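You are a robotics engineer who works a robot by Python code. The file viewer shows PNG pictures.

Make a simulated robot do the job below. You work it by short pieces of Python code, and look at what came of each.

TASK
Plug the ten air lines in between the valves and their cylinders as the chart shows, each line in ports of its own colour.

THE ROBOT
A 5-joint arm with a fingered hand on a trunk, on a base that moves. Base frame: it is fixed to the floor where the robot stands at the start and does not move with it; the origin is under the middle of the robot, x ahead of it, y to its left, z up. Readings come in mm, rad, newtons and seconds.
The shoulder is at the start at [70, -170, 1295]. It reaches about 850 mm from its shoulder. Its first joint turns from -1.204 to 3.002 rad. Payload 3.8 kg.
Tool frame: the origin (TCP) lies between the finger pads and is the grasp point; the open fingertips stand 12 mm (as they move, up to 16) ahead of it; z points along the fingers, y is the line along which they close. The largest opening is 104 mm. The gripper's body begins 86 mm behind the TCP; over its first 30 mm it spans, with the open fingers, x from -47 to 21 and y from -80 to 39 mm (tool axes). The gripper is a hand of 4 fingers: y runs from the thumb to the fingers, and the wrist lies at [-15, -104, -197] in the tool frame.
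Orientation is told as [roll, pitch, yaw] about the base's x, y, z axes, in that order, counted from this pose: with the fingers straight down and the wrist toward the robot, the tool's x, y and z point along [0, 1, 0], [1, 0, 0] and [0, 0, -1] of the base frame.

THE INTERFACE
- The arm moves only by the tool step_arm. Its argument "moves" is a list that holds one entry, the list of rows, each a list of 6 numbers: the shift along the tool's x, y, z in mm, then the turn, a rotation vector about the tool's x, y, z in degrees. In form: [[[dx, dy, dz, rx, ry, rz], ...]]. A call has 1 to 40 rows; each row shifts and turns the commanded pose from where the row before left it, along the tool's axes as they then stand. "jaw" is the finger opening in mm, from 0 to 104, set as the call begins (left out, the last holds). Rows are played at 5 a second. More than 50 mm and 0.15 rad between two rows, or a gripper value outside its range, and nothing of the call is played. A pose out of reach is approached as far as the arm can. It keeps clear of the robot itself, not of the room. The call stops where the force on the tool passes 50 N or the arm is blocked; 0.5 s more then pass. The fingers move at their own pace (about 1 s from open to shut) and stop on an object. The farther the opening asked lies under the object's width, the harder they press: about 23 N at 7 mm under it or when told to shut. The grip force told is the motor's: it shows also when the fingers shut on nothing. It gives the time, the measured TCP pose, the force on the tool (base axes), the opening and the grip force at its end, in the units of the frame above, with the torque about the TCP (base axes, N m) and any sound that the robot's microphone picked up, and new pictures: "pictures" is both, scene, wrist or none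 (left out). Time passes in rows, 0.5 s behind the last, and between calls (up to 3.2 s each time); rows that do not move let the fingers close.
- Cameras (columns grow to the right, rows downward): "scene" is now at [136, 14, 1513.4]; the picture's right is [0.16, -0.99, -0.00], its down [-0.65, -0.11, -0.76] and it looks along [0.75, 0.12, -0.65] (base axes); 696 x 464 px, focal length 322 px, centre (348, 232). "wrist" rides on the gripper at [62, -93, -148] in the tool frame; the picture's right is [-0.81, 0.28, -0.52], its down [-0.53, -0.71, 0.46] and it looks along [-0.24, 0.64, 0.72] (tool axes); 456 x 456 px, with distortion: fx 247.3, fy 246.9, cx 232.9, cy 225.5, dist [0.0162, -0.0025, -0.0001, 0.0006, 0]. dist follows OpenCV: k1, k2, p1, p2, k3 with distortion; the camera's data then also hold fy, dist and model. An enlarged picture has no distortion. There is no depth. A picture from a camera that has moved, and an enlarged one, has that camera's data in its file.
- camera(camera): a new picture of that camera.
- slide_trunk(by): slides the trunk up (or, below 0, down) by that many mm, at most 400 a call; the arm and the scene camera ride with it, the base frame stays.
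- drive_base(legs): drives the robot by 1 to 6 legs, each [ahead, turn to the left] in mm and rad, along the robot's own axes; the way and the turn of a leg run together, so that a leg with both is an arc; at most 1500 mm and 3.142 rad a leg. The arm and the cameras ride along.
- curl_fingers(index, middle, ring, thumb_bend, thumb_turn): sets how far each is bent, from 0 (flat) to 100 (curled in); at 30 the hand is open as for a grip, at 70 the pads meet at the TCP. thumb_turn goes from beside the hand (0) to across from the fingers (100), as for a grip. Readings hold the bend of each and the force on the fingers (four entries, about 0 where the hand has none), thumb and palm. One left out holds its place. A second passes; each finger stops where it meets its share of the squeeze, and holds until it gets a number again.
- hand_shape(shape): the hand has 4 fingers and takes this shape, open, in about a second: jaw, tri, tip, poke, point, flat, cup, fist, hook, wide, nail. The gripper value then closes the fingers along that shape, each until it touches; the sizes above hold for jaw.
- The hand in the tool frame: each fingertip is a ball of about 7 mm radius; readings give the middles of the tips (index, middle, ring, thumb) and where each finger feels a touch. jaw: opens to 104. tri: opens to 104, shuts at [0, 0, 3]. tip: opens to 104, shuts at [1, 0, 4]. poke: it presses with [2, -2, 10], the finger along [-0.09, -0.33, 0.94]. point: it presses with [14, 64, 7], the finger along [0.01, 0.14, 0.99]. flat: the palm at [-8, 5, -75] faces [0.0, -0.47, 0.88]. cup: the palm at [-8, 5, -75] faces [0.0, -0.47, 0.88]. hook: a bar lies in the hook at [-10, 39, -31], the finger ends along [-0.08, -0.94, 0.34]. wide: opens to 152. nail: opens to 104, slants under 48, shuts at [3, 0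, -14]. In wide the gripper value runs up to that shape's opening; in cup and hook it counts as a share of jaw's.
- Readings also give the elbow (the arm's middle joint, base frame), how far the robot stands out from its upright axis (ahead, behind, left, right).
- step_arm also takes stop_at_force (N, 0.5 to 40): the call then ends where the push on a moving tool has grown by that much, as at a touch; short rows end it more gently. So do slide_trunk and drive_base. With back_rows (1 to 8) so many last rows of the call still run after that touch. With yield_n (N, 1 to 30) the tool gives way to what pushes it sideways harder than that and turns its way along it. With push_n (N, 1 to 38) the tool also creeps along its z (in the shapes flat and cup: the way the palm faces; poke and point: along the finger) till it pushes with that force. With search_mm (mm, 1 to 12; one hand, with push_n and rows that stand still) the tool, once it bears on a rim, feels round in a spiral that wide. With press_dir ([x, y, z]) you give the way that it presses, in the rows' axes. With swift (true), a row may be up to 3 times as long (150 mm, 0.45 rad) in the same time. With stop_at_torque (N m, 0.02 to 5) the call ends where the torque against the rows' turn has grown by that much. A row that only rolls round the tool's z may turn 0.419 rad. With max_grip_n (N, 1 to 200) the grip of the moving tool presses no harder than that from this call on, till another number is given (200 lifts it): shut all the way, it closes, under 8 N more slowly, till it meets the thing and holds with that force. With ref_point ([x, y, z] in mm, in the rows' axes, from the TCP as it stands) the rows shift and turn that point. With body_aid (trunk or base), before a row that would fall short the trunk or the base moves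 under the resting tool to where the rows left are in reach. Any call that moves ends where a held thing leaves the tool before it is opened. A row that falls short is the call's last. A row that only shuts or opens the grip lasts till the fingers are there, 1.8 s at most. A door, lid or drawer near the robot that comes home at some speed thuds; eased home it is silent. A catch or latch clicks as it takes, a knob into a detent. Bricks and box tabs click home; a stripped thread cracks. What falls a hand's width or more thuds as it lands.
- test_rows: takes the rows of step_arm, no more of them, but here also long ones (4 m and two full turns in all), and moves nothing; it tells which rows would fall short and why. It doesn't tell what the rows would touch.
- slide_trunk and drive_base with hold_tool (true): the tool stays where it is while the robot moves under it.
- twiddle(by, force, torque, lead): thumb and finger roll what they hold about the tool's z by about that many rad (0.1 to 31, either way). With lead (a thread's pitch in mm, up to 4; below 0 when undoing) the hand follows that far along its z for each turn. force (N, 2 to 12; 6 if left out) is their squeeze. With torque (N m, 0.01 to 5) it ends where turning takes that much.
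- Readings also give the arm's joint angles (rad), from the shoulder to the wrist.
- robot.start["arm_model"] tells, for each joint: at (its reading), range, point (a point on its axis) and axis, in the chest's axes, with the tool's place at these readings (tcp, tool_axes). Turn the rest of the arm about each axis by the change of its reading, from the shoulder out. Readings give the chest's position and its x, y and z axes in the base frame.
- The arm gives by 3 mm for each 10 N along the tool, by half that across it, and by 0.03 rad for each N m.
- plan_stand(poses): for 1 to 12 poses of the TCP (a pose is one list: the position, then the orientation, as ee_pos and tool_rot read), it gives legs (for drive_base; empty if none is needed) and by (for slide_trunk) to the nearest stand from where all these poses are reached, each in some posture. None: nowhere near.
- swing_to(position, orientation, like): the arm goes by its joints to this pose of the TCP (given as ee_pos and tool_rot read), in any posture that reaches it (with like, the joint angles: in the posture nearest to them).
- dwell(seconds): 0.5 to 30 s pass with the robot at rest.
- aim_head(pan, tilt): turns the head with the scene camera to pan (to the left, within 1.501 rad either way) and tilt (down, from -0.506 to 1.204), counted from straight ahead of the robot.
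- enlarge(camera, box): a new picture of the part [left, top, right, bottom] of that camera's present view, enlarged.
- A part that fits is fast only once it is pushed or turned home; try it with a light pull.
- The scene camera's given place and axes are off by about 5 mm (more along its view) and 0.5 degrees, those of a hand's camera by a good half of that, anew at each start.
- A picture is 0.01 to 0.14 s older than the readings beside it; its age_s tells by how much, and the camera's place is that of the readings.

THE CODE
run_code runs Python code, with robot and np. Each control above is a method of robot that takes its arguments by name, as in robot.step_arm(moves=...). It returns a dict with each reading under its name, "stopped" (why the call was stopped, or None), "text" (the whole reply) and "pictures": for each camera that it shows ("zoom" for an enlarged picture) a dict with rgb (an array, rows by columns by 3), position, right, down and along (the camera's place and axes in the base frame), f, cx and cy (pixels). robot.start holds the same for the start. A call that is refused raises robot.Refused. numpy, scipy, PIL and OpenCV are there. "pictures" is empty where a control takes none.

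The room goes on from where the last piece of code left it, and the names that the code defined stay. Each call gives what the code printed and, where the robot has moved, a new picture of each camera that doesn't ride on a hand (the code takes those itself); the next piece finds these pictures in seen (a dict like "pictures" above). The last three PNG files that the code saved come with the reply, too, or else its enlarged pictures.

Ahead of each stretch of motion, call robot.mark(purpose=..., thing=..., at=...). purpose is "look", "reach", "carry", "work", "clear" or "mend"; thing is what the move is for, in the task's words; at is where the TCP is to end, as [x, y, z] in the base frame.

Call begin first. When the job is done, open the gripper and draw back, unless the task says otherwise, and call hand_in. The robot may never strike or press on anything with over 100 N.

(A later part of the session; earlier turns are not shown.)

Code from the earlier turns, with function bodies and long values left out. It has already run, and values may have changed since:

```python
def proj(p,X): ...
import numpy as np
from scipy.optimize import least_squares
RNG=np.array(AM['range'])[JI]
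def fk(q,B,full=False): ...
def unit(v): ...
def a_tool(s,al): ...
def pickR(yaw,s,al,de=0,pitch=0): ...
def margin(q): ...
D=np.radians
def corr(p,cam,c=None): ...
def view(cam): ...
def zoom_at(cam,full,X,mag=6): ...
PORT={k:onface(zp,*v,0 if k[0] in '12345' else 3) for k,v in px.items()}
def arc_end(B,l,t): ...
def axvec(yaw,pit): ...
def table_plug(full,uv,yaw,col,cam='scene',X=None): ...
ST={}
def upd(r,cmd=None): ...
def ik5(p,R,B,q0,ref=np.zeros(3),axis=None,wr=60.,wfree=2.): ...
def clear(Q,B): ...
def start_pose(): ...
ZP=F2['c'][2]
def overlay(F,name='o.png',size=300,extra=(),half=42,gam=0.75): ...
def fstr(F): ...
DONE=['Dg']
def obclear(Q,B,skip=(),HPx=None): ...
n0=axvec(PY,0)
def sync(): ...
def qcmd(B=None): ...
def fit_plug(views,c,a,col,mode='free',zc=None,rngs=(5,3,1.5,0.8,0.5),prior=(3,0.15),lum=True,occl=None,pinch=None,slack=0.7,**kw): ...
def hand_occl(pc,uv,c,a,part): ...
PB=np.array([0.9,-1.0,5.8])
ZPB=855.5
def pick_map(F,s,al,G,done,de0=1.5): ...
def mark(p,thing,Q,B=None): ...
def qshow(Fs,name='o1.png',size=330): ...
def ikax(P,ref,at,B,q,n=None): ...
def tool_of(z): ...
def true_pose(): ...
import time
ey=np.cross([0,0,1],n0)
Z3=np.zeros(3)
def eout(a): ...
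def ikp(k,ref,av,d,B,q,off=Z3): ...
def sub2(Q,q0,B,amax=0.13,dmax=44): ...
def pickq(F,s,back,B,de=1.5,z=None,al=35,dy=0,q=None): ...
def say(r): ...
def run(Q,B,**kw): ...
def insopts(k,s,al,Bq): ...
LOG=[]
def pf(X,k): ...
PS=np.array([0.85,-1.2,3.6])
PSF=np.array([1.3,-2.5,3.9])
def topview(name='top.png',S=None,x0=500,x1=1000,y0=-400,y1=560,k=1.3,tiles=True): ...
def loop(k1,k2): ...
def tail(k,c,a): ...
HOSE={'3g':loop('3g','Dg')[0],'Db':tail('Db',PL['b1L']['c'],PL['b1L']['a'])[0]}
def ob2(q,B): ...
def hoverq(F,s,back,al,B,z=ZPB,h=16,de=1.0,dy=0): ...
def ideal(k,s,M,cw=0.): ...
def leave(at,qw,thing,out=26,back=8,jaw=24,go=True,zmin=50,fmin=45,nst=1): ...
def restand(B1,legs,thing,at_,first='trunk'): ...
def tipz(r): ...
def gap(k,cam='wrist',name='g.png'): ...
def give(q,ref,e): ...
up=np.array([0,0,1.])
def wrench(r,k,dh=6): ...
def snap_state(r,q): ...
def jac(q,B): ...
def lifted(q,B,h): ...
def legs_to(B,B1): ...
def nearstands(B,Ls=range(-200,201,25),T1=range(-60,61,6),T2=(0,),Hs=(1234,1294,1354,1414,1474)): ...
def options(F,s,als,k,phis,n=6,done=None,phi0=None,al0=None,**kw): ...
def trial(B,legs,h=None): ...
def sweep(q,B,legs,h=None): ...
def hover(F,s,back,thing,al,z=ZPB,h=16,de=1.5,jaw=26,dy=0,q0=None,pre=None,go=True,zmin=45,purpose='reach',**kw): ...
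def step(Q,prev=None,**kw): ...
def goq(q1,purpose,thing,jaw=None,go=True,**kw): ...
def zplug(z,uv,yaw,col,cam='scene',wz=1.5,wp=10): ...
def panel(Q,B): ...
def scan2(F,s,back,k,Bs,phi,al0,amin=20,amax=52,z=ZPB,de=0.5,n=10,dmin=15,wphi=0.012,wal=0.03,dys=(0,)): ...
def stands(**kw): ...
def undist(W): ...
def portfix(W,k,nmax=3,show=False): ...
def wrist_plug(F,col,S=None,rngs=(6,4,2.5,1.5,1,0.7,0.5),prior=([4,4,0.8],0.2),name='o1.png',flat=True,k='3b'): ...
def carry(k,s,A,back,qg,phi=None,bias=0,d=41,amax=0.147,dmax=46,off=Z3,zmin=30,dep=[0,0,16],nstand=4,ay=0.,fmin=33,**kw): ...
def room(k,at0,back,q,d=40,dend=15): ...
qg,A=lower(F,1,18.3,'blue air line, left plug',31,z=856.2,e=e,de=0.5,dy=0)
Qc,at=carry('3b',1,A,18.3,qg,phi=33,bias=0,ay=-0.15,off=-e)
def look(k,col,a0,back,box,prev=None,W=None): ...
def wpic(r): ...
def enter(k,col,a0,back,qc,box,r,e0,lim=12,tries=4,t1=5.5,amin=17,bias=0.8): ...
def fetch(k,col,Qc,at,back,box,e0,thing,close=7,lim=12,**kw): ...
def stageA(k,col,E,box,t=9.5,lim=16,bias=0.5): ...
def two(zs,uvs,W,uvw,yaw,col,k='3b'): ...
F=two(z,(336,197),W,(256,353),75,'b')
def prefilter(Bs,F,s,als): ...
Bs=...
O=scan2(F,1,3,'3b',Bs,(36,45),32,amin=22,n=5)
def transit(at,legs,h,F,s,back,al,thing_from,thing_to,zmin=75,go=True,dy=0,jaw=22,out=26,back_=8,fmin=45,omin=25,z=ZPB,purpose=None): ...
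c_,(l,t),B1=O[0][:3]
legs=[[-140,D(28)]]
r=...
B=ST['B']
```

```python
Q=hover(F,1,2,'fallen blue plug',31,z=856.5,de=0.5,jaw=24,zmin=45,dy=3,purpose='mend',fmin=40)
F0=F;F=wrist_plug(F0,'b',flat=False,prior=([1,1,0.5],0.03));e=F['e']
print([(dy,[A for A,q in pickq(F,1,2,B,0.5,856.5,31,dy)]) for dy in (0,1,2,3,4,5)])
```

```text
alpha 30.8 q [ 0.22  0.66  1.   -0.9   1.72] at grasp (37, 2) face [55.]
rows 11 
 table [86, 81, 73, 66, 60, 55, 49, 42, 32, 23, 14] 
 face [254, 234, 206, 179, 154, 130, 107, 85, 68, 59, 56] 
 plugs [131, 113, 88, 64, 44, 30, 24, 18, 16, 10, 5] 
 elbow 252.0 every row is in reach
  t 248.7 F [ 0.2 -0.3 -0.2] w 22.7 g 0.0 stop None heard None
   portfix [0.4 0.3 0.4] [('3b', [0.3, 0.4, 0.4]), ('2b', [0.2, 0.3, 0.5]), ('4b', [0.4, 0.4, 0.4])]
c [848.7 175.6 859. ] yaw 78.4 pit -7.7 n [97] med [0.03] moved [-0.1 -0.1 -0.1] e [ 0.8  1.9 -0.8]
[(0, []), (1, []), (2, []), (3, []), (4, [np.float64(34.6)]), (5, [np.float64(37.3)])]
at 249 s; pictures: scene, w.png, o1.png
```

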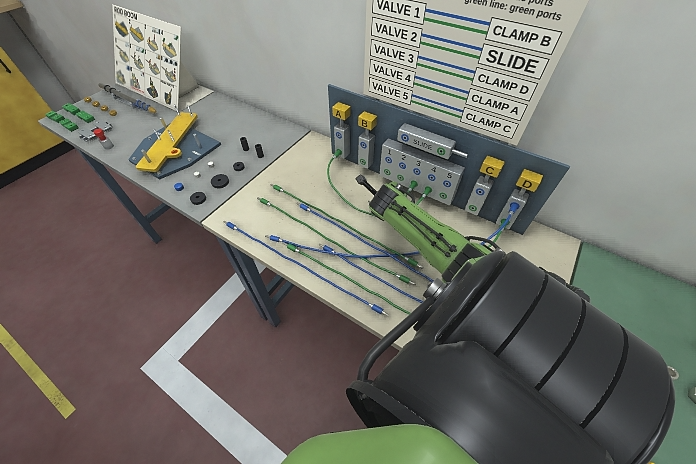

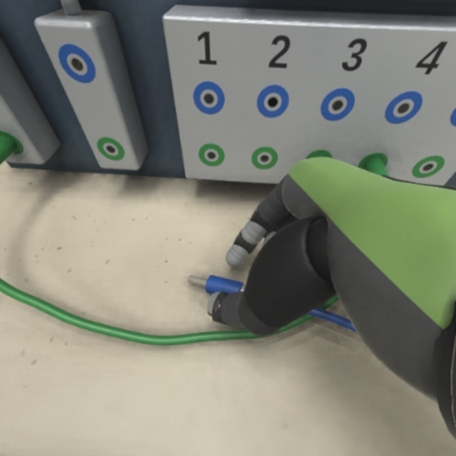

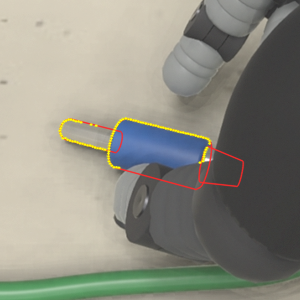

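```python
def pickA(F,s,back,B,alf,de,z,q,dz=0,e=Z3):
    c=F['c']-back*F['a'];c[2]=z;yaw=np.arctan2(F['a'][1],F['a'][0]);u=pickR(yaw,s,D(alf),D(de*s)).T@up
    q=ikax(c-e+[0,0,dz],PB,u,B,q,up);p,R=fk(q,B);a=R.T@F['a'];okk=np.linalg.norm(p+R@PB-(c-e+[0,0,dz]))<0.2 and (R@u)[2]>0.99999
    return q,np.degrees(np.arctan2(a[2],a[0]*s)),np.degrees(a[1]),okk
def lower(F,s,back,thing,al,z=ZPB,de=0.5,ay0=0,e=None,wal=0.2,purpose='reach'):
    B=ST['B'];q0=qcmd();o=[]
    for alf in np.arange(10,58,1.):
        q,A,ay,okk=pickA(F,s,back,B,alf,de,z,q0,e=e)
        if okk and margin(q)>0.05: o.append((abs(ay-ay0)+wal*abs(A-al)+2*np.abs(q-q0).max(),alf,A,ay,q))
    _,alf,A,ay,qg=min(o,key=lambda x:x[0])
    Q=sub2([pickA(F,s,back,B,alf,de,z,qg,h,e)[0] for h in (10,4,1,0)],q0,B,amax=0.09,dmax=12)
    mark(purpose,thing,Q);r=run(Q,B);true_pose();X=tipz(r)
    print('alpha %.1f flat %.0f ay %.1f'%(A,alf,ay),'tips (along, side)',[(round((x-F['c'])@F['a'],1),round((x-F['c'])@np.cross([0,0,1],unit(F['a']*[1,1,0])),1)) for x in X],'touch',r.get('touch'));return Q[-1],A
def easeq(qg,u):
    p,R=fk(qg,ST['B']);return ikax(p+R@PB+[0,0,u],PB,R.T@up,ST['B'],qg,up)
qg,A=lower(F,1,2,'blue air line, left plug',31,z=855.8,e=e,purpose='mend')
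HOSE.pop('Db');Qc,at=carry('3b',1,A,2,qg,phi=18,bias=-3,ay=-0.08,off=-e);room('3b',at,2,Qc[-1])
```

```text
<string>:28: RuntimeWarning: invalid value encountered in divide
Traceback (most recent call last):
  File "code207", line 16, in <module>
    qg,A=lower(F,1,2,'blue air line, left plug',31,z=855.8,e=e,purpose='mend')
         ~~~~~^^^^^^^^^^^^^^^^^^^^^^^^^^^^^^^^^^^^^^^^^^^^^^^^^^^^^^^^^^^^^^^^
  File "code207", line 10, in lower
    _,alf,A,ay,qg=min(o,key=lambda x:x[0])
                  ~~~^^^^^^^^^^^^^^^^^^^^^
ValueError: min() iterable argument is empty
at 249 s; pictures: none, as the robot has not moved
```

```python
def ikg(P,ref,at,B,q,n):
    def f(x):
        p,R=fk(x,B);return np.r_[p+R@ref-P,300*(R@at-n)]
    return least_squares(f,np.clip(q,RNG[:,0]+0.02,RNG[:,1]-0.02),bounds=(RNG[:,0]+0.015,RNG[:,1]-0.015),max_nfev=40).x
def pickA(F,s,back,B,alf,de,z,q,dz=0,e=Z3):
    c=F['c']-back*F['a'];c[2]=z;yaw=np.arctan2(F['a'][1],F['a'][0]);u=pickR(yaw,s,D(alf),D(de*s)).T@up
    q=ikg(c-e+[0,0,dz],PB,u,B,q,up);p,R=fk(q,B);a=R.T@F['a'];okk=np.linalg.norm(p+R@PB-(c-e+[0,0,dz]))<0.2 and (R@u)[2]>0.99999
    return q,np.degrees(np.arctan2(a[2],a[0]*s)),np.degrees(a[1]),okk
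def easeq(qg,u):
    p,R=fk(qg,ST['B']);return ikg(p+R@PB+[0,0,u],PB,R.T@up,ST['B'],qg,up)
qg,A=lower(F,1,2,'blue air line, left plug',31,z=855.8,e=e,purpose='mend')
HOSE.pop('Db');Qc,at=carry('3b',1,A,2,qg,phi=18,bias=-3,ay=-0.08,off=-e);room('3b',at,2,Qc[-1])
```

```text
t 250.0 F [ 0.1 -0.7  2.1] w 22.9 g 0.1 stop None heard None
tip centres above table [8.7 9.5] F [ 0.1 -0.7  2.1] [0.6, 0.1, 0.1, 0.0, 3.2, 0.1]
alpha 30.7 flat 23 ay 3.1 tips (along, side) [(np.float64(-1.9), np.float64(-18.6)), (np.float64(-5.1), np.float64(20.3))] touch [[-5.0, 20.2, 10.9], None, None, [-7.1, -21.8, 12.4]]
phi 14.0 q [ 0.65  0.72  0.69 -1.62  2.74] of [np.float64(14.0), np.float64(101.0)]
rows 13 
 table [10, 17, 21, 28, 37, 44, 52, 61, 70, 79, 87, 93, 94] 
 panel [56, 53, 50, 48, 47, 48, 50, 53, 54, 53, 51, 44, 34] 
 plugs [5, 9, 9, 11, 14, 15, 15, 14, 15, 21, 30, 37, 37] 
 pinch [[848, 169, 868], [857, 164, 879], [868, 154, 896], [875, 142, 912], [883, 128, 930], [894, 112, 948], [909, 105, 955]] every row is in reach
(0,0) m 0.27/0.31 miss 0.0 panel 5 ob (31, 51) | (10,0) m 0.05/0.09 miss 0.0 panel 6 ob (30, 43) | (-10,0) m 0.31/0.11 miss 0.0 panel 6 ob (30, 52) | (0,6) m 0.32/0.36 miss 0.0 panel 7 ob (32, 52) | (0,-6) m 0.22/0.23 miss 0.0 panel 4 ob (30, 50)
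at 250 s; pictures: scene
```

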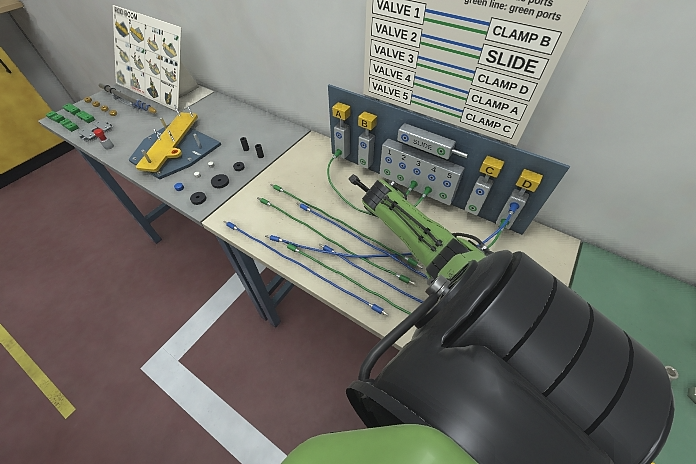

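```python
BOXB=[166,228,262,324];Qc[:4]=easeq(qg,-0.8)
E=fetch('3b','b',Qc,at,2,BOXB,e,'blue air line to valve 3',close=22,lim=19)
if E and E['inside']: r=stageA('3b','b',E,BOXB,t=10,lim=17)
if LOG: qshow(LOG[-4:],'o1.png')
```

```text
t 254.1 F [-0.4 -0.1 -0.6] w 8.9 g 9.8 stop None heard None
  look n 70/78 ports 2 tip depth -10.6 off [-4.7  5.7] dir -6.7 8.9 | alpha 17.5 out -0.6 along 2.4 y 1.2 ay -0
   e [-0.5  0.9 -0.6]
  turn 8.3 f 0.00 far False
  t 256.0 F [-0.4 -0.4  0. ] w 8.1 g 9.0 stop None heard None
  look n 62/78 ports 1 tip depth 0.1 off [-2.4 16.6] dir -8.6 30.9 | alpha -13.5 out -0.1 along 3.0 y 0.1 ay -1
  turn 0.0 f 1.00 far False
  t 257.9 F [-0.2 -0.3 -0.9] w 7.9 g 8.7 stop None heard None
  look n 59/79 ports 1 tip depth -3.1 off [-0.9 21.8] dir -3.0 40.5 | alpha -24.2 out 0.4 along 3.5 y -0.3 ay -9
   e [ 0.   1.2 -0.1]
  turn 0.0 f 1.00 far False
  t 260.0 F [-0.5  0.   0.4] w 8.7 g 8.9 stop None heard None
  look n 56/71 ports 2 tip depth -4.9 off [-0.3 18.2] dir -1.7 39.9 | alpha -23.0 out 0.3 along 2.5 y -0.3 ay -10
   e [ 0.   1.3 -1.6]
not in
at 260 s; pictures: scene, o1.png
```

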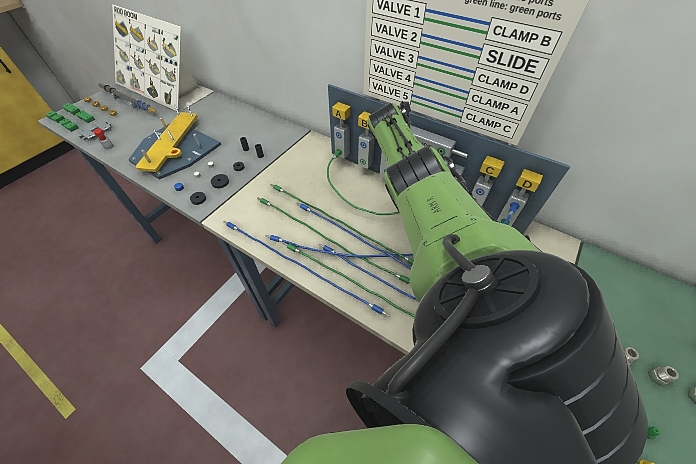

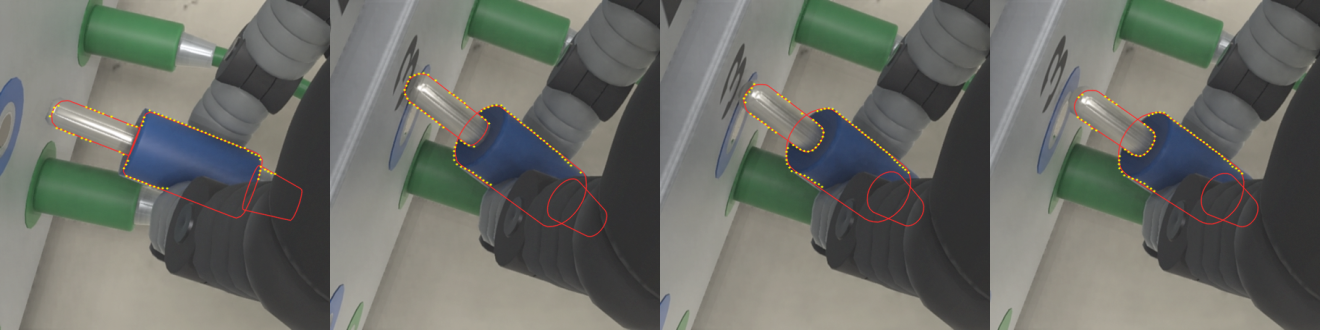

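```python
G=look('3b','b',E['G']['a'],2.5,BOXB,(E['G']['c'],E['G']['a']),view('wrist'));qc=E['q'];B=E['B'];o=E['o'];print(qc.round(2),o,np.degrees(np.arcsin(E['av'][2])))
def swing(k,G,qc,o,B,al_end,s,pre=2.5,n=6,ay=-0.08):
    c,a=G['c'],G['a'];bk=(c-PB)@a;Pp=c-bk*a;L=28+bk;aw=G['aw'];p,R=fk(qc,B);av0=R.T@n0;av1=unit(a_tool(s,D(al_end))+[0,ay,0]);Q=[];q=qc
    for tip,u,d in [(-6.5,0,0),(-2.5,0,0),(0,0,pre*0.6)]+[(0,(i+1)/n,pre) for i in range(n)]:
        w=unit(aw*(1-u)+n0*u);av=unit(av0*(1-u)+av1*u);P=PORT[k]+o+(tip-0.5+1.0*u)*n0-(L-d)*w
        q=ikax(P,Pp,av,B,q);Q.append(q)
    return sub2(Q,qc,B),Pp,bk,av1
Q,Pp,bk,av1=swing('3b',G,qc,o,B,26,1)
print('panel',panel(Q,B).round(),'plugs',[ob2(q,B) for q in Q],'margin',[round(margin(q),2) for q in Q]);print([pf(fk(q,B)[0]+fk(q,B)[1]@Pp-o,'3b').round(1).tolist() for q in Q],pf(G['p']+G['R']@Pp,'3b').round(1))
```

```text
look n 56/70 ports 2 tip depth -7.3 off [-0.4 19.9] dir -2.0 42.7 | alpha -27.0 out -0.2 along 2.1 y 0.1 ay -10
[ 0.81  0.74  0.42 -1.49  2.54] [-0.031 -1.346  1.568] 20.241078140944328
panel [18. 14. 11. 12. 15. 16. 17. 18. 18.] plugs [(14, 30), (12, 33), (13, 36), (16, 37), (19, 37), (23, 39), (27, 41), (31, 44), (34, 46)] margin [np.float64(0.25), np.float64(0.19), np.float64(0.15), np.float64(0.24), np.float64(0.31), np.float64(0.37), np.float64(0.37), np.float64(0.34), np.float64(0.32)]
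[[27.1, 1.1, -22.5], [23.1, 1.1, -22.5], [19.6, 1.0, -21.3], [21.3, 0.9, -18.0], [23.5, 0.7, -14.9], [25.2, 0.5, -11.3], [26.5, 0.4, -7.4], [27.1, 0.2, -3.6], [27.2, -0.0, 0.0]] [29.3  0.7 -4.8]
at 264 s; pictures: 841_zoom.png
```

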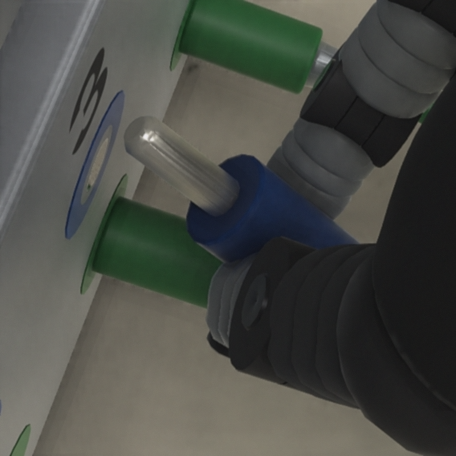

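```python
robot.mark(purpose='mend',thing='straighten the blue plug in the mouth of valve 3',at=fk(Q[-1],B)[0].round().tolist())
r=run(Q,B,max_grip_n=18,pictures='wrist');print(r['finger forces']);LOG=[]
G=look('3b','b',av1,2,BOXB,None,wpic(r));LOG.append(G)
E=dict(G=G,q=Q[-1],o=o,av=av1,B=B);E['bk']=(G['c']-PB)@G['a'];E['Pp']=G['c']-E['bk']*G['a']
if G['n']>30 and G['dep']>1.8 and np.linalg.norm(G['lat'])<3: r=stageA('3b','b',E,BOXB,t=10,lim=17,bias=1.2)
qshow(LOG,'o1.png')
```

```text
t 265.8 F [-1.9 -0.9 -1.2] w 8.1 g 16.2 stop None heard None
[10.5, 0.0, 0.1, 0.0, 8.8, 0.0]
  look n 72/80 ports 2 tip depth 2.9 off [-0.1 -2.7] dir 0.6 -4.7 | alpha 30.3 out -0.8 along -0.3 y 1.5 ay -4
  t 267.4 F [-5.  -1.3 -2.9] w 7.6 g 17.1 stop None heard None
   pinch was [27.8 -0.4 -0.2] cmd [27.  -1.2  0.4] [15.7, 0.0, 0.0, 0.1, 12.9, 0.1]
  look n 58/60 ports 2 tip depth 5.6 off [ 0.1 -2.4] dir 1.1 -1.4 | alpha 27.5 out -1.2 along -2.4 y 2.3 ay -5
axial 5.1 side(left,up) -1.0 -2.9 | moment at hole (left,up) -90 -10 | as side force on the tool 0.3 -3.0
at 268 s; pictures: scene, o1.png
```

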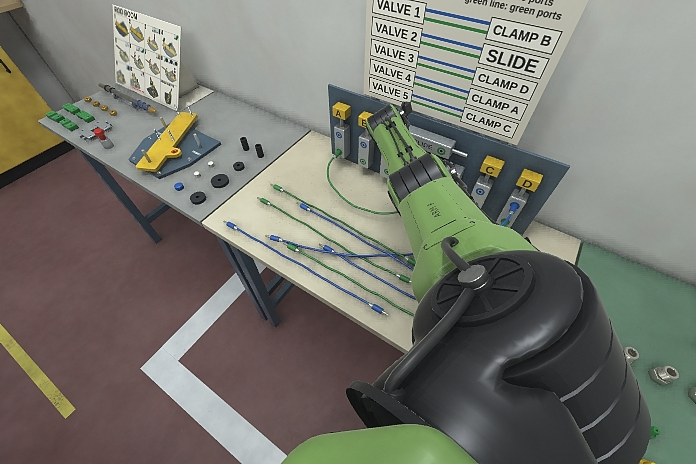

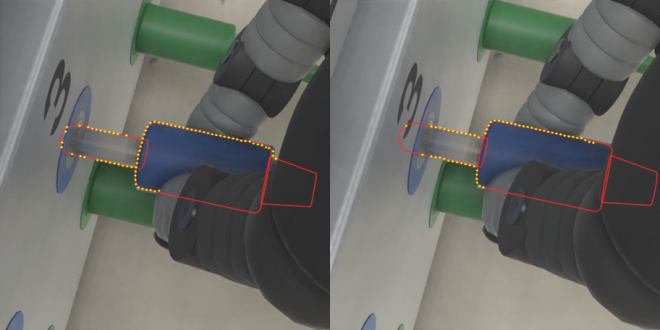

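```python
def nudge(k,E,fwd,left=0,upw=0,n=2,hold=2,**kw):
    B=E['B'];q=E['q'];p,R=fk(q,B);P0=p+R@PS;av=R.T@n0;Q=[];d=fwd*n0+left*ey+upw*up
    for u in list(np.linspace(0,1,n+1)[1:])+[1]*hold: q=ikax(P0+d*u,PS,av,B,q);Q.append(q)
    r=run(np.array(Q),B,pictures='wrist',**kw);E['q']=q;E['o']=E['o']+left*ey+upw*up;W=wpic(r);p,R=tool_of(W);v,_=portfix(W,k,nmax=2);ST['p'],ST['R']=p-v,R
    print('   pinch',pf(ST['p']+R@PS,k).round(1),r['finger forces'],end=' ');wrench(r,k);return r
r=nudge('3b',E,1.5,0,-2.0,stop_at_force=8)
def inport(k,col,dc=22,name='o1.png',a=None,rngs=(4,3,2,1.2,0.8,0.5)):
    W=true_pose();v,_=portfix(W,k);ST['p']=ST['p']-v;a=n0.copy() if a is None else a;M=PORT[k];c=M-dc*a;z=zoom_at('wrist',W,c-3*n0,3.5);z['position']=np.array(z['position'])-v;o=corr(z,'wrist')['position'];v=[('wrist',z)];pr=(3,0.15)
    for it in range(4):
        H=fit_plug(v,c,a,col,rngs=rngs if it==0 else (1,0.6,0.5),prior=pr,occl=hand_occl);c,a=H['c'],H['a']
        m=c+a*((M-c)@n0)/(a@n0);u=unit(m-o);up_=u-a*(u@n0)/(a@n0);t=-((m-M)@up_)/(up_@up_);c=c+t*u*(0.8 if it==3 else 1);pr=(0.15,0.15)
    H['c']=c;overlay(H,name,380);p,R=start_pose();H['e']=ST['p']+ST['R']@PS-p-R@PS
    print('n',H['n'],'centre',pf(c,k).round(1),'tip',pf(c+31*a,k).round(1),'dir %.1f %.1f'%(np.degrees(a@ey),np.degrees(a[2])),'last shift %.1f'%t,'pinch',pf(ST['p']+ST['R']@PS,k).round(1),'e',H['e'].round(1));return H
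H=inport('3b','b',23)
```

```text
t 268.7 F [-5.4 -1.8 -3.8] w 7.9 g 17.0 stop None heard None
   pinch [22.5  1.5 -2. ] [16.2, 0.0, 0.0, 0.0, 13.4, 0.0] axial 5.5 side(left,up) -1.5 -3.8 | moment at hole (left,up) -111 34 | as side force on the tool -1.2 -3.9
n [67] centre [24.1 -0.   0.2] tip [-6.9  0.3 -0.1] dir 0.5 -0.5 last shift 0.1 pinch [22.5  1.5 -1.9] e [-2.2  1.6 -2.3]
at 269 s; pictures: scene, o1.png
```

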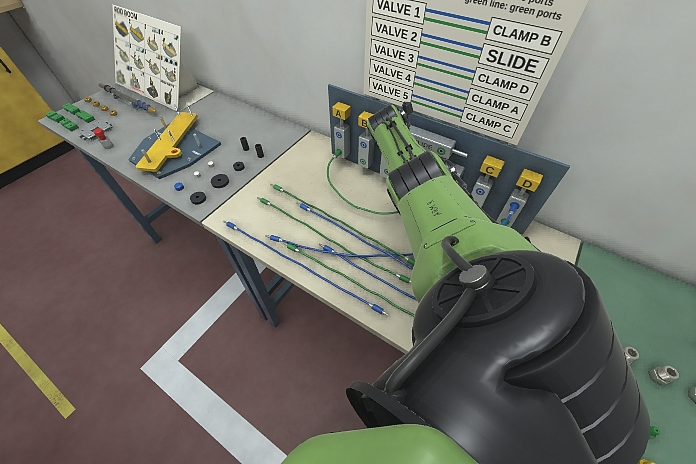

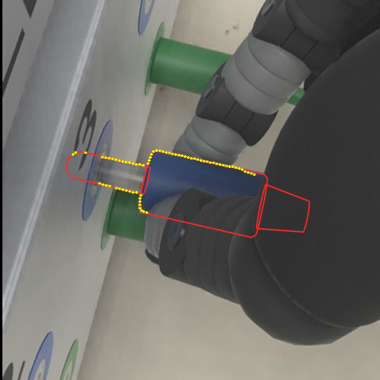

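```python
def rebody(k,E,H,s,al,bk=4.5,jaw=20,drop=1.5,ay=-0.06):
    B=E['B'];q0=E['q'];at=unit(a_tool(s,D(al))+[0,ay,0]);dc=pf(H['c'],k)[0];p0,R0=fk(q0,B);o=-np.clip(H['e'],-3,3);o=o-(o@n0)*n0*0.6
    q1=ikp(k,PSB,at,dc+bk,B,q0,o-up*drop);Q=np.r_[[q0],sub2([q0+(q1-q0)*0.6,q1],q0,B)]
    mark('work','set the fingers further back on the plug',Q);r=run(Q,B,jaw=jaw);E.update(q=Q[-1],av=at,o=o);return r
PSB=np.array([0.5,-0.3,3.6])
r=rebody('3b',E,H,1,28);H=inport('3b','b',24.5,a=H['a'])
```

```text
t 271.1 F [ 0.6  0.1 -1. ] w 20.6 g 0.0 stop None heard None
n [116] centre [22.6 -0.5 -3.2] tip [-8.1  0.5  1.1] dir 1.9 8.0 last shift 0.2 pinch [27.9  1.6  0.1] e [-0.7  2.4 -1.1]
at 271 s; pictures: scene, o1.png
```

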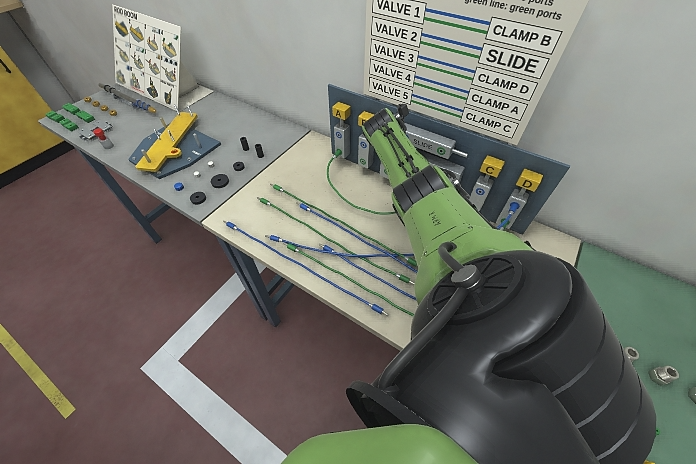

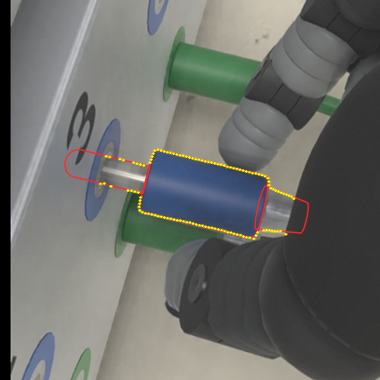

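```python
def press(k,E,P0=None,bk=4.5,close=0,ref=None,over=13.5,lim=23,sag=0.11,stop=31):
    """P0: where the plug's axis lies at the pinch now (port frame), if it has to be straightened first"""
    B=E['B'];q=E['q'];av=E['av'];o=E['o'];ref=PSB if ref is None else ref;Q=[q]*close;dring=19.5+bk
    if P0 is not None:
        for u,dd in ((0.4,1),(0,2.2)): q=ikp(k,ref,av,P0[0]-dd,B,q,o+u*(P0[1]*ey+P0[2]*up));Q.append(q)
    for x in (0,3,6,9,11.5,over,over,over):
        q=ikp(k,ref,av,dring-x,B,q,o+up*sag*1.8*min(x,11));Q.append(q)
    robot.mark(purpose='work',thing='press the plug home in port '+k,at=fk(q,B)[0].round().tolist())
    r=run(np.array(Q),B,max_grip_n=lim,stop_at_force=stop,pictures='wrist',**({'jaw':0} if close else {}));E['q']=q
    if r['stopped']: sync();E['q']=ik5(start_pose()[0]+start_pose()[1]@PB,start_pose()[1],B,q,PB)
    W=wpic(r);p,R=tool_of(W);v,_=portfix(W,k,nmax=2);ST['p'],ST['R']=p-v,R;print('   pinch',pf(ST['p']+R@PS,k).round(1),r['finger forces'],'margin %.2f'%margin(q),end=' ');wrench(r,k);return r
def pull(k,E,r,ref=None,want=5):
    B=E['B'];q=E['q'];ref=PSB if ref is None else ref;p,R=fk(q,B);d=pf(p+R@ref-E['o'],k);Fa=-np.array(r['contact_force'])@n0;dn=d[0]+Fa*0.55;Q=[]
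    for u,dd in ((0.5,(d[0]+dn)/2),(0,dn),(0,dn+want*0.6),(0,dn+want*0.6),(0,dn+want*0.6)): q=ikp(k,ref,E['av'],dd,B,q,E['o']+u*(d[1]*ey+d[2]*up));Q.append(q)
    robot.mark(purpose='work',thing='light pull on the plug in port '+k,at=fk(q,B)[0].round().tolist());r=run(np.array(Q),B);E['q']=q
    if r['contact_force'][0]>2 and k not in DONE: DONE.append(k)
    return r
def align(k,E,H,bk=4.5,deep=0.3,n=1):
    """open fingers onto the plug's axis"""
    B=E['B'];E['o']=-H['e']+(H['e']@n0)*n0*0.4;T=H['c']-bk*H['a'];q=ikax(T+E['o'],PSB-deep*eout(E['av']),E['av'],B,E['q']);r=run(np.array([q]*n),B);E['q']=q;return pf(T,k)
P0=align('3b',E,H);r=press('3b',E,P0,close=3)
if r.get('heard')=='snap': r=pull('3b',E,r)
gap('3b')
```

```text
t 271.8 F [ 0.2  0.  -0.1] w 20.6 g 0.0 stop None heard None
  t 275.1 F [-18.1   0.1  -8. ] w 5.6 g 22.9 stop None heard None
   pinch [18.2  2.  -1.4] [24.1, 0.0, 0.0, 0.0, 20.0, 0.1] margin 0.32 axial 18.1 side(left,up) 1.2 -8.0 | moment at hole (left,up) -133 -240 | as side force on the tool 10.1 -5.6
at 275 s; pictures: scene, g.png
```

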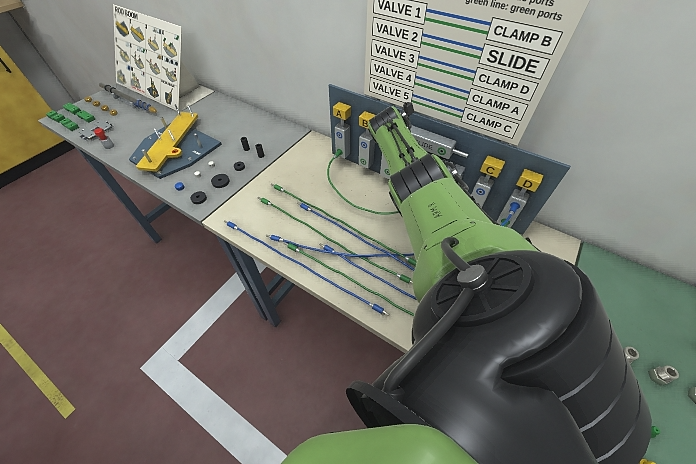

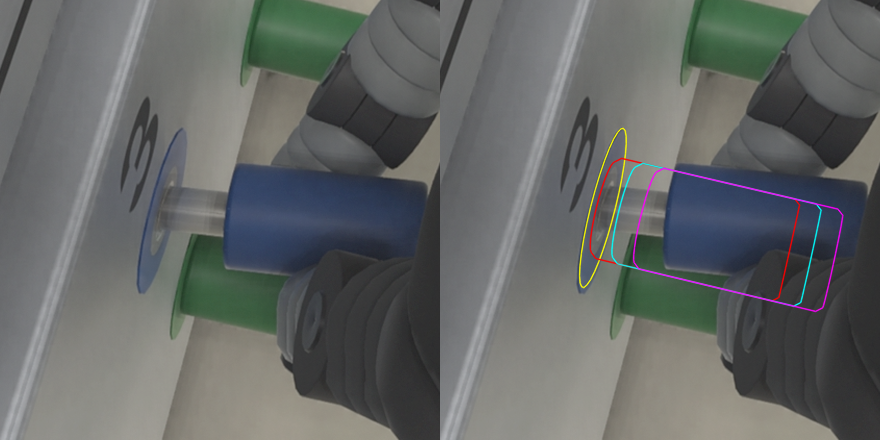

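```python
q=ikp('3b',PSB,E['av'],20.5,B,E['q'],E['o']-0.5*up);robot.mark(purpose='mend',thing='ease off the blue plug',at=fk(q,B)[0].round().tolist())
r=run(np.array([(q+E['q'])/2,q]),B);E['q']=q
at=unit(a_tool(1,D(33))+[0,-0.22,0]);q1=ikp('3b',PSF,at,23+20.5,B,q,E['o']-4.5*up);print(margin(q1),margin(ikp('3b',PSF,at,14,B,q1)))
p0,R0=fk(q,B);p1,R1=fk(q1,B);Q=[q];x=q
for t,ta in ((0.35,0.1),(0.75,0.5),(1,1)):
    x=ikax((p0+R0@PSF)*(1-t)+(p1+R1@PSF)*t,PSF,unit(E['av']*(1-ta)+at*ta),B,x);Q.append(x)
Q=np.r_[[q],sub2(Q[1:],q,B)];print(panel(Q,B).round(),[ob2(x,B) for x in Q]);mark('mend','take the plug by its ferrule to press it home',Q);r=run(Q,B,jaw=22);E.update(q=Q[-1],av=at)
H=inport('3b','b',23,a=H['a']);print('ferrule',pf(H['c']-20.5*H['a'],'3b').round(1),'PSF',pf(ST['p']+ST['R']@PSF,'3b').round(1))
```

```text
t 275.9 F [-2.4  2.5 -5.2] w 5.5 g 22.8 stop None heard None
0.09488092410893101 0.1440852916099673
[10. 18. 26. 31.] [(31, 49), (31, 43), (31, 37), (32, 33)]
  t 278.9 F [-0.1  0.   0.2] w 21.7 g 0.2 stop None heard None
n [118] centre [22.  -1.6 -3.6] tip [-8.5  0.6  1.4] dir 4.0 9.2 last shift -0.1 pinch [44.7 -1.7 -4.4] e [-0.9  1.8 -0.7]
ferrule [42.2 -3.  -6.9] PSF [43.9 -0.6 -4.1]
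at 279 s; pictures: scene, o1.png
```

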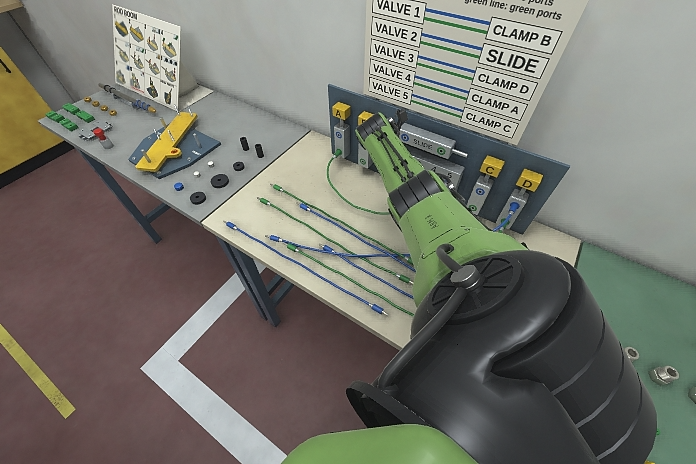

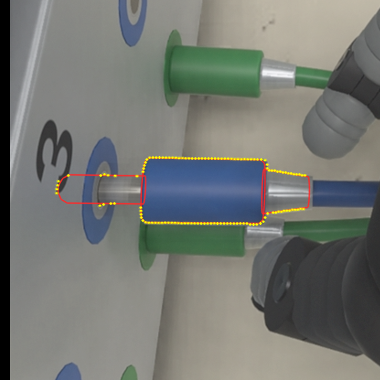

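```python
def falign(k,E,H,bk=20.8,deep=0.3):
    B=E['B'];E['o']=-H['e']+(H['e']@n0)*n0*0.4;T=H['c']-bk*H['a'];q=ikax(T+E['o'],PSF-deep*eout(E['av']),E['av'],B,E['q']);r=run(np.array([q]),B);E['q']=q;return pf(T,k)
def fpress(k,E,P0,dend=24,lim=15,thumb=1.5,sag=1.5,close=3):
    B=E['B'];q=E['q'];av=E['av'];o=E['o'];Q=[q]*close;ty=-fk(q,B)[1][:,1];ty=unit(ty-(ty@n0)*n0)
    for u,dd in ((0.6,1),(0.25,2.2),(0,3.5)): q=ikp(k,PSF,av,P0[0]-dd,B,q,o+u*(P0[1]*ey+P0[2]*up));Q.append(q)
    ds=np.r_[np.arange(P0[0]-7,dend+1,-3.5),dend,dend,dend]
    for d in ds:
        w=min(1,(P0[0]-3.5-d)/(P0[0]-3.5-dend));q=ikp(k,PSF,av,d,B,q,o+w*(ty*thumb+up*sag));Q.append(q)
    robot.mark(purpose='work',thing='press the plug home in port '+k,at=fk(q,B)[0].round().tolist())
    r=run(np.array(Q),B,max_grip_n=lim,stop_at_force=32,pictures='wrist',jaw=0);E['q']=q
    W=wpic(r);p,R=tool_of(W);v,_=portfix(W,k,nmax=2);ST['p'],ST['R']=p-v,R;print('   pinch',pf(ST['p']+R@PSF,k).round(1),r['finger forces'],r['fingertips'][0],r['fingertips'][3],'margin %.2f'%margin(q),end=' ');wrench(r,k);return r
P0=falign('3b',E,H);r=fpress('3b',E,P0);gap('3b')
```

```text
t 279.5 F [ 0.9  0.8 -0.1] w 21.7 g 0.0 stop None heard None
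  t 282.9 F [-27.9  -1.7  -4.8] w 1.5 g 15.1 stop None heard None
   pinch [36.   2.3 -0.7] [23.4, 0.0, 0.0, 0.1, 8.1, 0.1] [1.6, 7.8, 4.5] [-3.2, -4.3, 0.5] margin 0.13 axial 28.0 side(left,up) 0.0 -4.8 | moment at hole (left,up) -242 -137 | as side force on the tool 3.2 -5.7
at 283 s; pictures: scene, g.png
```

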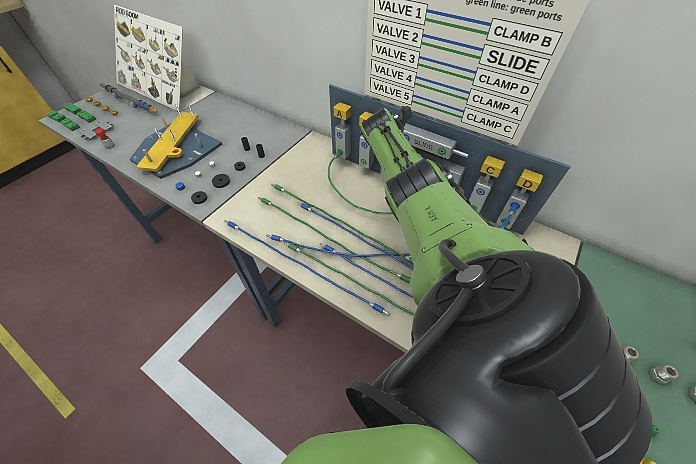

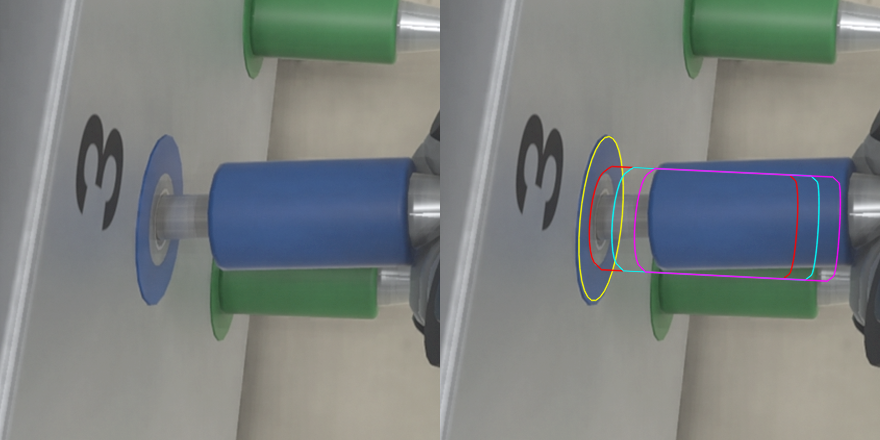

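```python
r=nudge('3b',E,0.3,2.3,-3.3,n=3,stop_at_force=10);gap('3b')
```

```text
t 284.1 F [-18.1  -1.1  -6.9] w 1.5 g 15.1 stop None heard None
   pinch [32.6  3.  -4.7] [18.2, 0.1, 0.0, 0.0, 8.0, 0.1] axial 18.1 side(left,up) 0.0 -6.9 | moment at hole (left,up) -221 -83 | as side force on the tool 2.2 -5.8
at 284 s; pictures: scene, g.png
```

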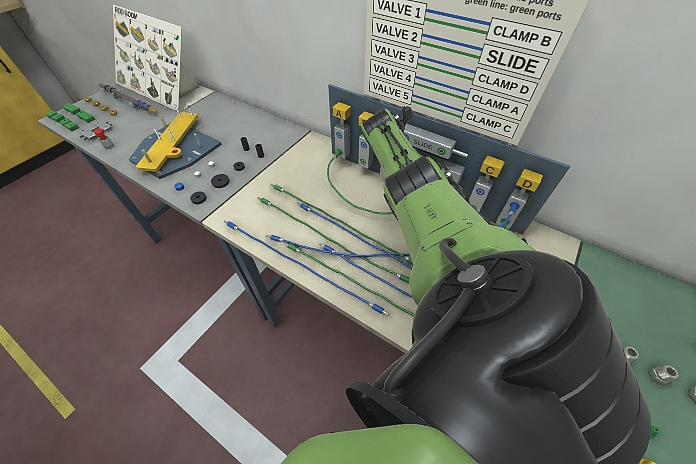

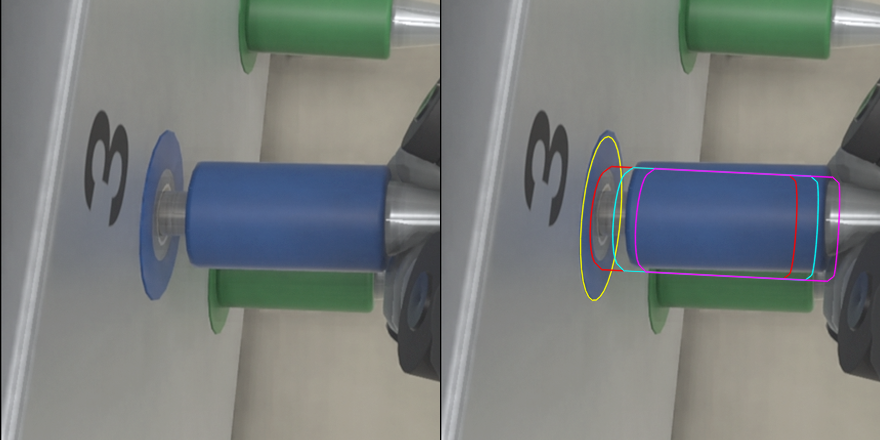

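```python
r=nudge('3b',E,5.5,0.5,0.0,n=3,stop_at_force=14,max_grip_n=11);gap('3b')
```

```text
t 285.3 F [-19.1  -2.5  -6.7] w 0.3 g 11.4 stop None heard snap
   pinch [27.1  4.  -4.5] [16.9, 0.1, 0.0, 0.0, 5.8, 0.1] axial 19.2 side(left,up) -1.3 -6.7 | moment at hole (left,up) -176 -5 | as side force on the tool 0.2 -5.4
at 285 s; pictures: scene, g.png
```

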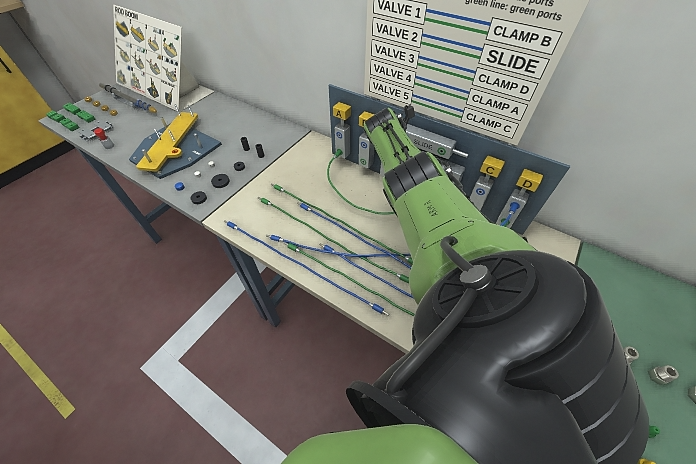

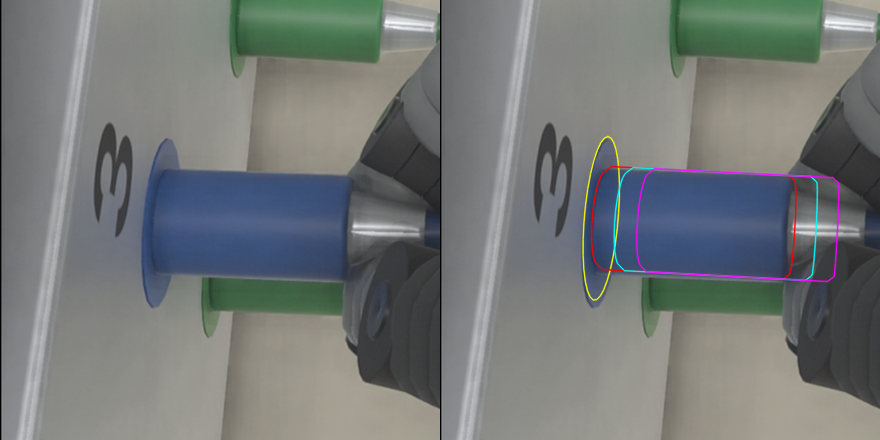

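```python
robot.mark(purpose='work',thing='light pull on the plug in valve 3 blue',at=(PORT['3b']-35*n0).round().tolist())
r=nudge('3b',E,-12.5,-2.5,1.5,n=3,hold=3);DONE.append('3b');HOSE['3b']=loop('3b','Db')[0];at=E['av'];gap('3b');S=topview()
```

```text
t 286.6 F [-0.6  1.9 -9.1] w 0.3 g 11.1 stop None heard None
   pinch [30.1  0.9 -5.1] [9.0, 0.0, 0.1, 0.0, 7.7, 0.1] axial 0.5 side(left,up) 1.9 -9.1 | moment at hole (left,up) -361 -76 | as side force on the tool 2.1 -10.1
at 287 s; pictures: scene, g.png, top.png
```

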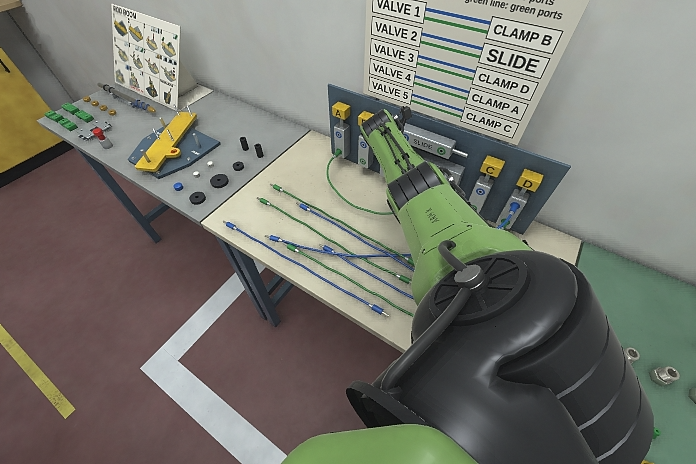

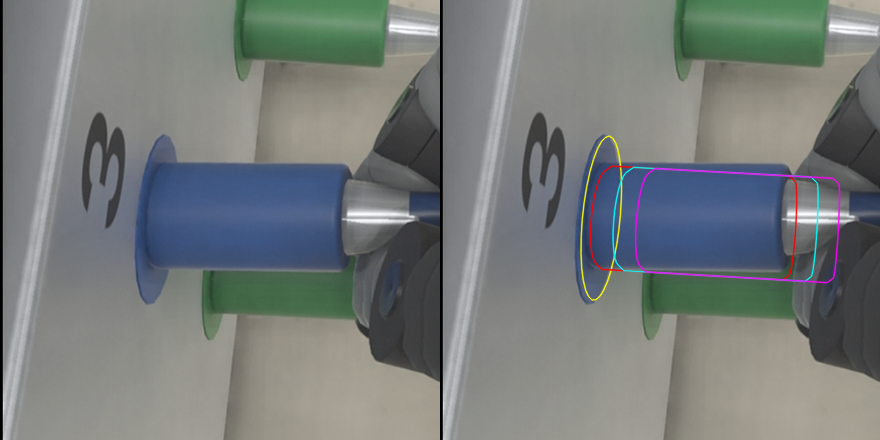

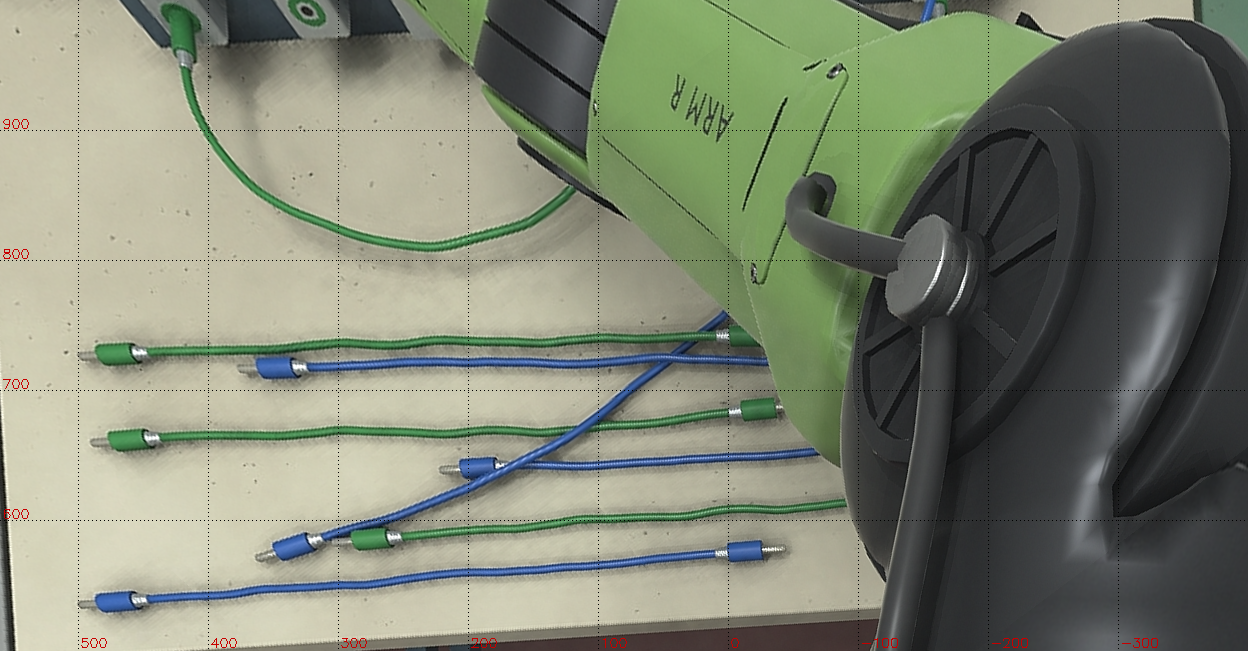

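```python
r=nudge('3b',E,-5,0,-2.5,n=1,hold=3)
F=table_plug(S,tuple(proj(corr(S,'scene'),np.array([727,468,ZP]))),93,'g');print(fstr(F))
X,M=tail('Bg',np.array([748,-45,ZP]),axvec(D(-95),0));print(ideal('Bg',1,M))
t=time.time();Bs=prefilter(stands(T2=(0,-20,20),T1=range(-50,30,5),Ls=range(150,480,30),Hs=(1294,1474)),F,1,range(24,40,3));print(len(Bs))
O=scan2(F,1,2,'Bg',Bs,(ideal('Bg',1,M)[0]+8,21),33,amin=26,n=8,dmin=18,wphi=0.02);print(time.time()-t)
```

```text
t 287.5 F [ 6.3  1.8 -6.8] w 0.3 g 11.1 stop None heard None
   pinch [32.4  0.4 -5.1] [7.6, 0.1, 0.0, 0.0, 6.6, 0.1] axial -6.4 side(left,up) 1.4 -6.8 | moment at hole (left,up) -247 -62 | as side force on the tool 1.6 -6.5
c [726.5 466.5 857.3] yaw 93.6 pit 0.1 n [139] med [0.08]
(np.float64(89.0), np.float64(5.9))
324
0 0.78 (0, 150, 20) [ 200. -105.] 104 1382 al 32.8 dy 0 [-0.   0.8  1.1 -0.7  2.1] (130, 81) phi 79.0 [-0.6  1.1  0.9  0.1 -1.6] m 0.34 se 0.28 panel 12 (60, 38)
1 0.85 (20, 150, -5) [ 181. -107.] 99 1382 al 30.9 dy 0 [ 0.2  0.7  0.9 -0.7  1.9] (130, 82) phi 94.0 [-0.3  0.9  0.5  0.3 -1.9] m 0.51 se 0.40 panel 12 (16, 9)
2 0.94 (0, 180, 15) [206. -74.] 99 1382 al 28.5 dy 0 [ 0.   0.7  1.2 -0.8  2. ] (130, 84) phi 79.0 [-0.6  1.1  0.9  0.1 -1.7] m 0.34 se 0.28 panel 12 (55, 42)
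3 1.06 (20, 210, -5) [169. -48.] 99 1382 al 34.1 dy 0 [-0.1  0.8  1.1 -0.7  2.1] (130, 80) phi 82.0 [-0.6  1.   0.8  0.2 -1.7] m 0.37 se 0.35 panel 12 (57, 36)
4 1.12 (20, 210, -20) [196. -45.] 84 1294 al 31.8 dy 0 [ 0.2  0.6  1.5 -1.1  1.7] (130, 81) phi 85.0 [-0.6  1.3  1.3 -0.1 -1.6] m 0.32 se 0.33 panel 12 (39, 36)
5 1.14 (20, 240, -10) [173. -17.] 94 1382 al 31.6 dy 0 [-0.1  0.8  1.3 -0.7  2. ] (130, 81) phi 82.0 [-0.6  1.   0.8  0.2 -1.8] m 0.38 se 0.36 panel 12 (49, 38)
6 1.17 (20, 180, 0) [167. -79.] 104 1382 al 35.9 dy 0 [-0.1  0.8  1.  -0.6  2.2] (130, 78) phi 79.0 [-0.6  1.   0.7  0.2 -1.7] m 0.36 se 0.38 panel 12 (60, 34)
7 1.39 (20, 300, -15) [177.  44.] 89 1382 al 28.7 dy 0 [-0.2  0.7  1.4 -0.8  2. ] (130, 83) phi 79.0 [-0.7  1.1  0.9  0.3 -1.8] m 0.25 se 0.35 panel 12 (58, 43)
10.027960777282715
at 288 s; pictures: scene, 887_zoom.png
```

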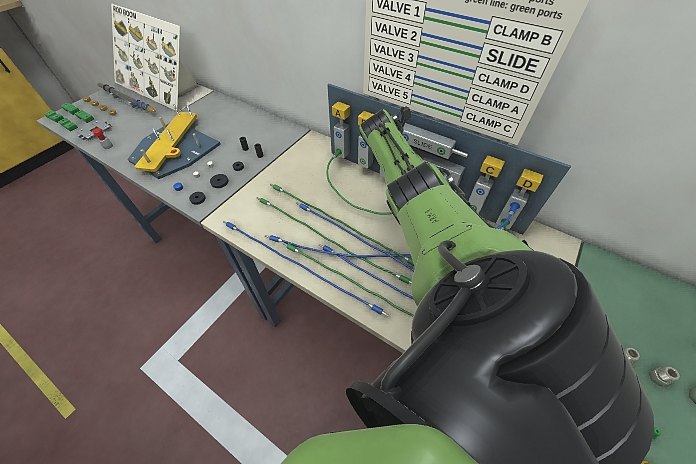

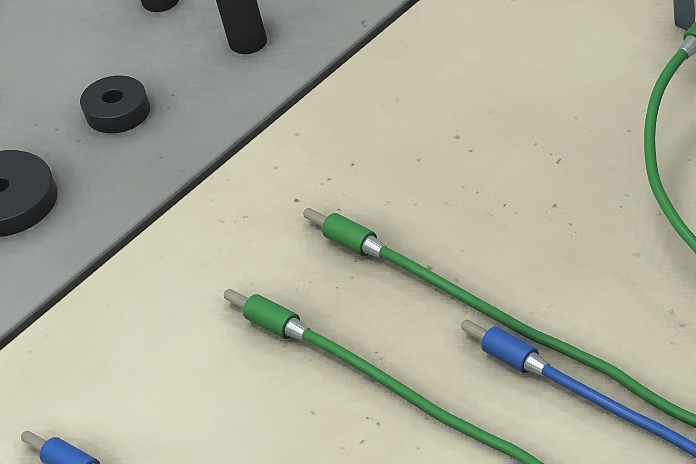

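```python
for yy in (-70,-85,-100):
    X,M=tail('Bg',np.array([752,yy,ZP]),axvec(D(-93),0));print(yy,ideal('Bg',1,M),X[[4,8,12]].round().tolist())
t=time.time();Bs=prefilter(stands(T2=(0,-20,20),T1=range(-60,20,5),Ls=range(120,480,30),Hs=(1294,1474)),F,1,range(24,40,3));print(len(Bs))
O=scan2(F,1,2,'Bg',Bs,(39,21),33,amin=26,n=8,dmin=18,wphi=0.02);print(time.time()-t)
```

```text
-70 (np.float64(58.0), np.float64(7.5)) [[825.0, 265.0, 890.0], [769.0, 206.0, 864.0], [747.0, 124.0, 853.0]]
-85 (np.float64(44.0), np.float64(9.6)) [[828.0, 258.0, 890.0], [778.0, 193.0, 865.0], [757.0, 111.0, 854.0]]
-100 (np.float64(33.0), np.float64(12.7)) [[832.0, 251.0, 890.0], [789.0, 180.0, 866.0], [768.0, 97.0, 854.0]]
294
9.9351167678833
at 288 s; pictures: none, as the robot has not moved
```

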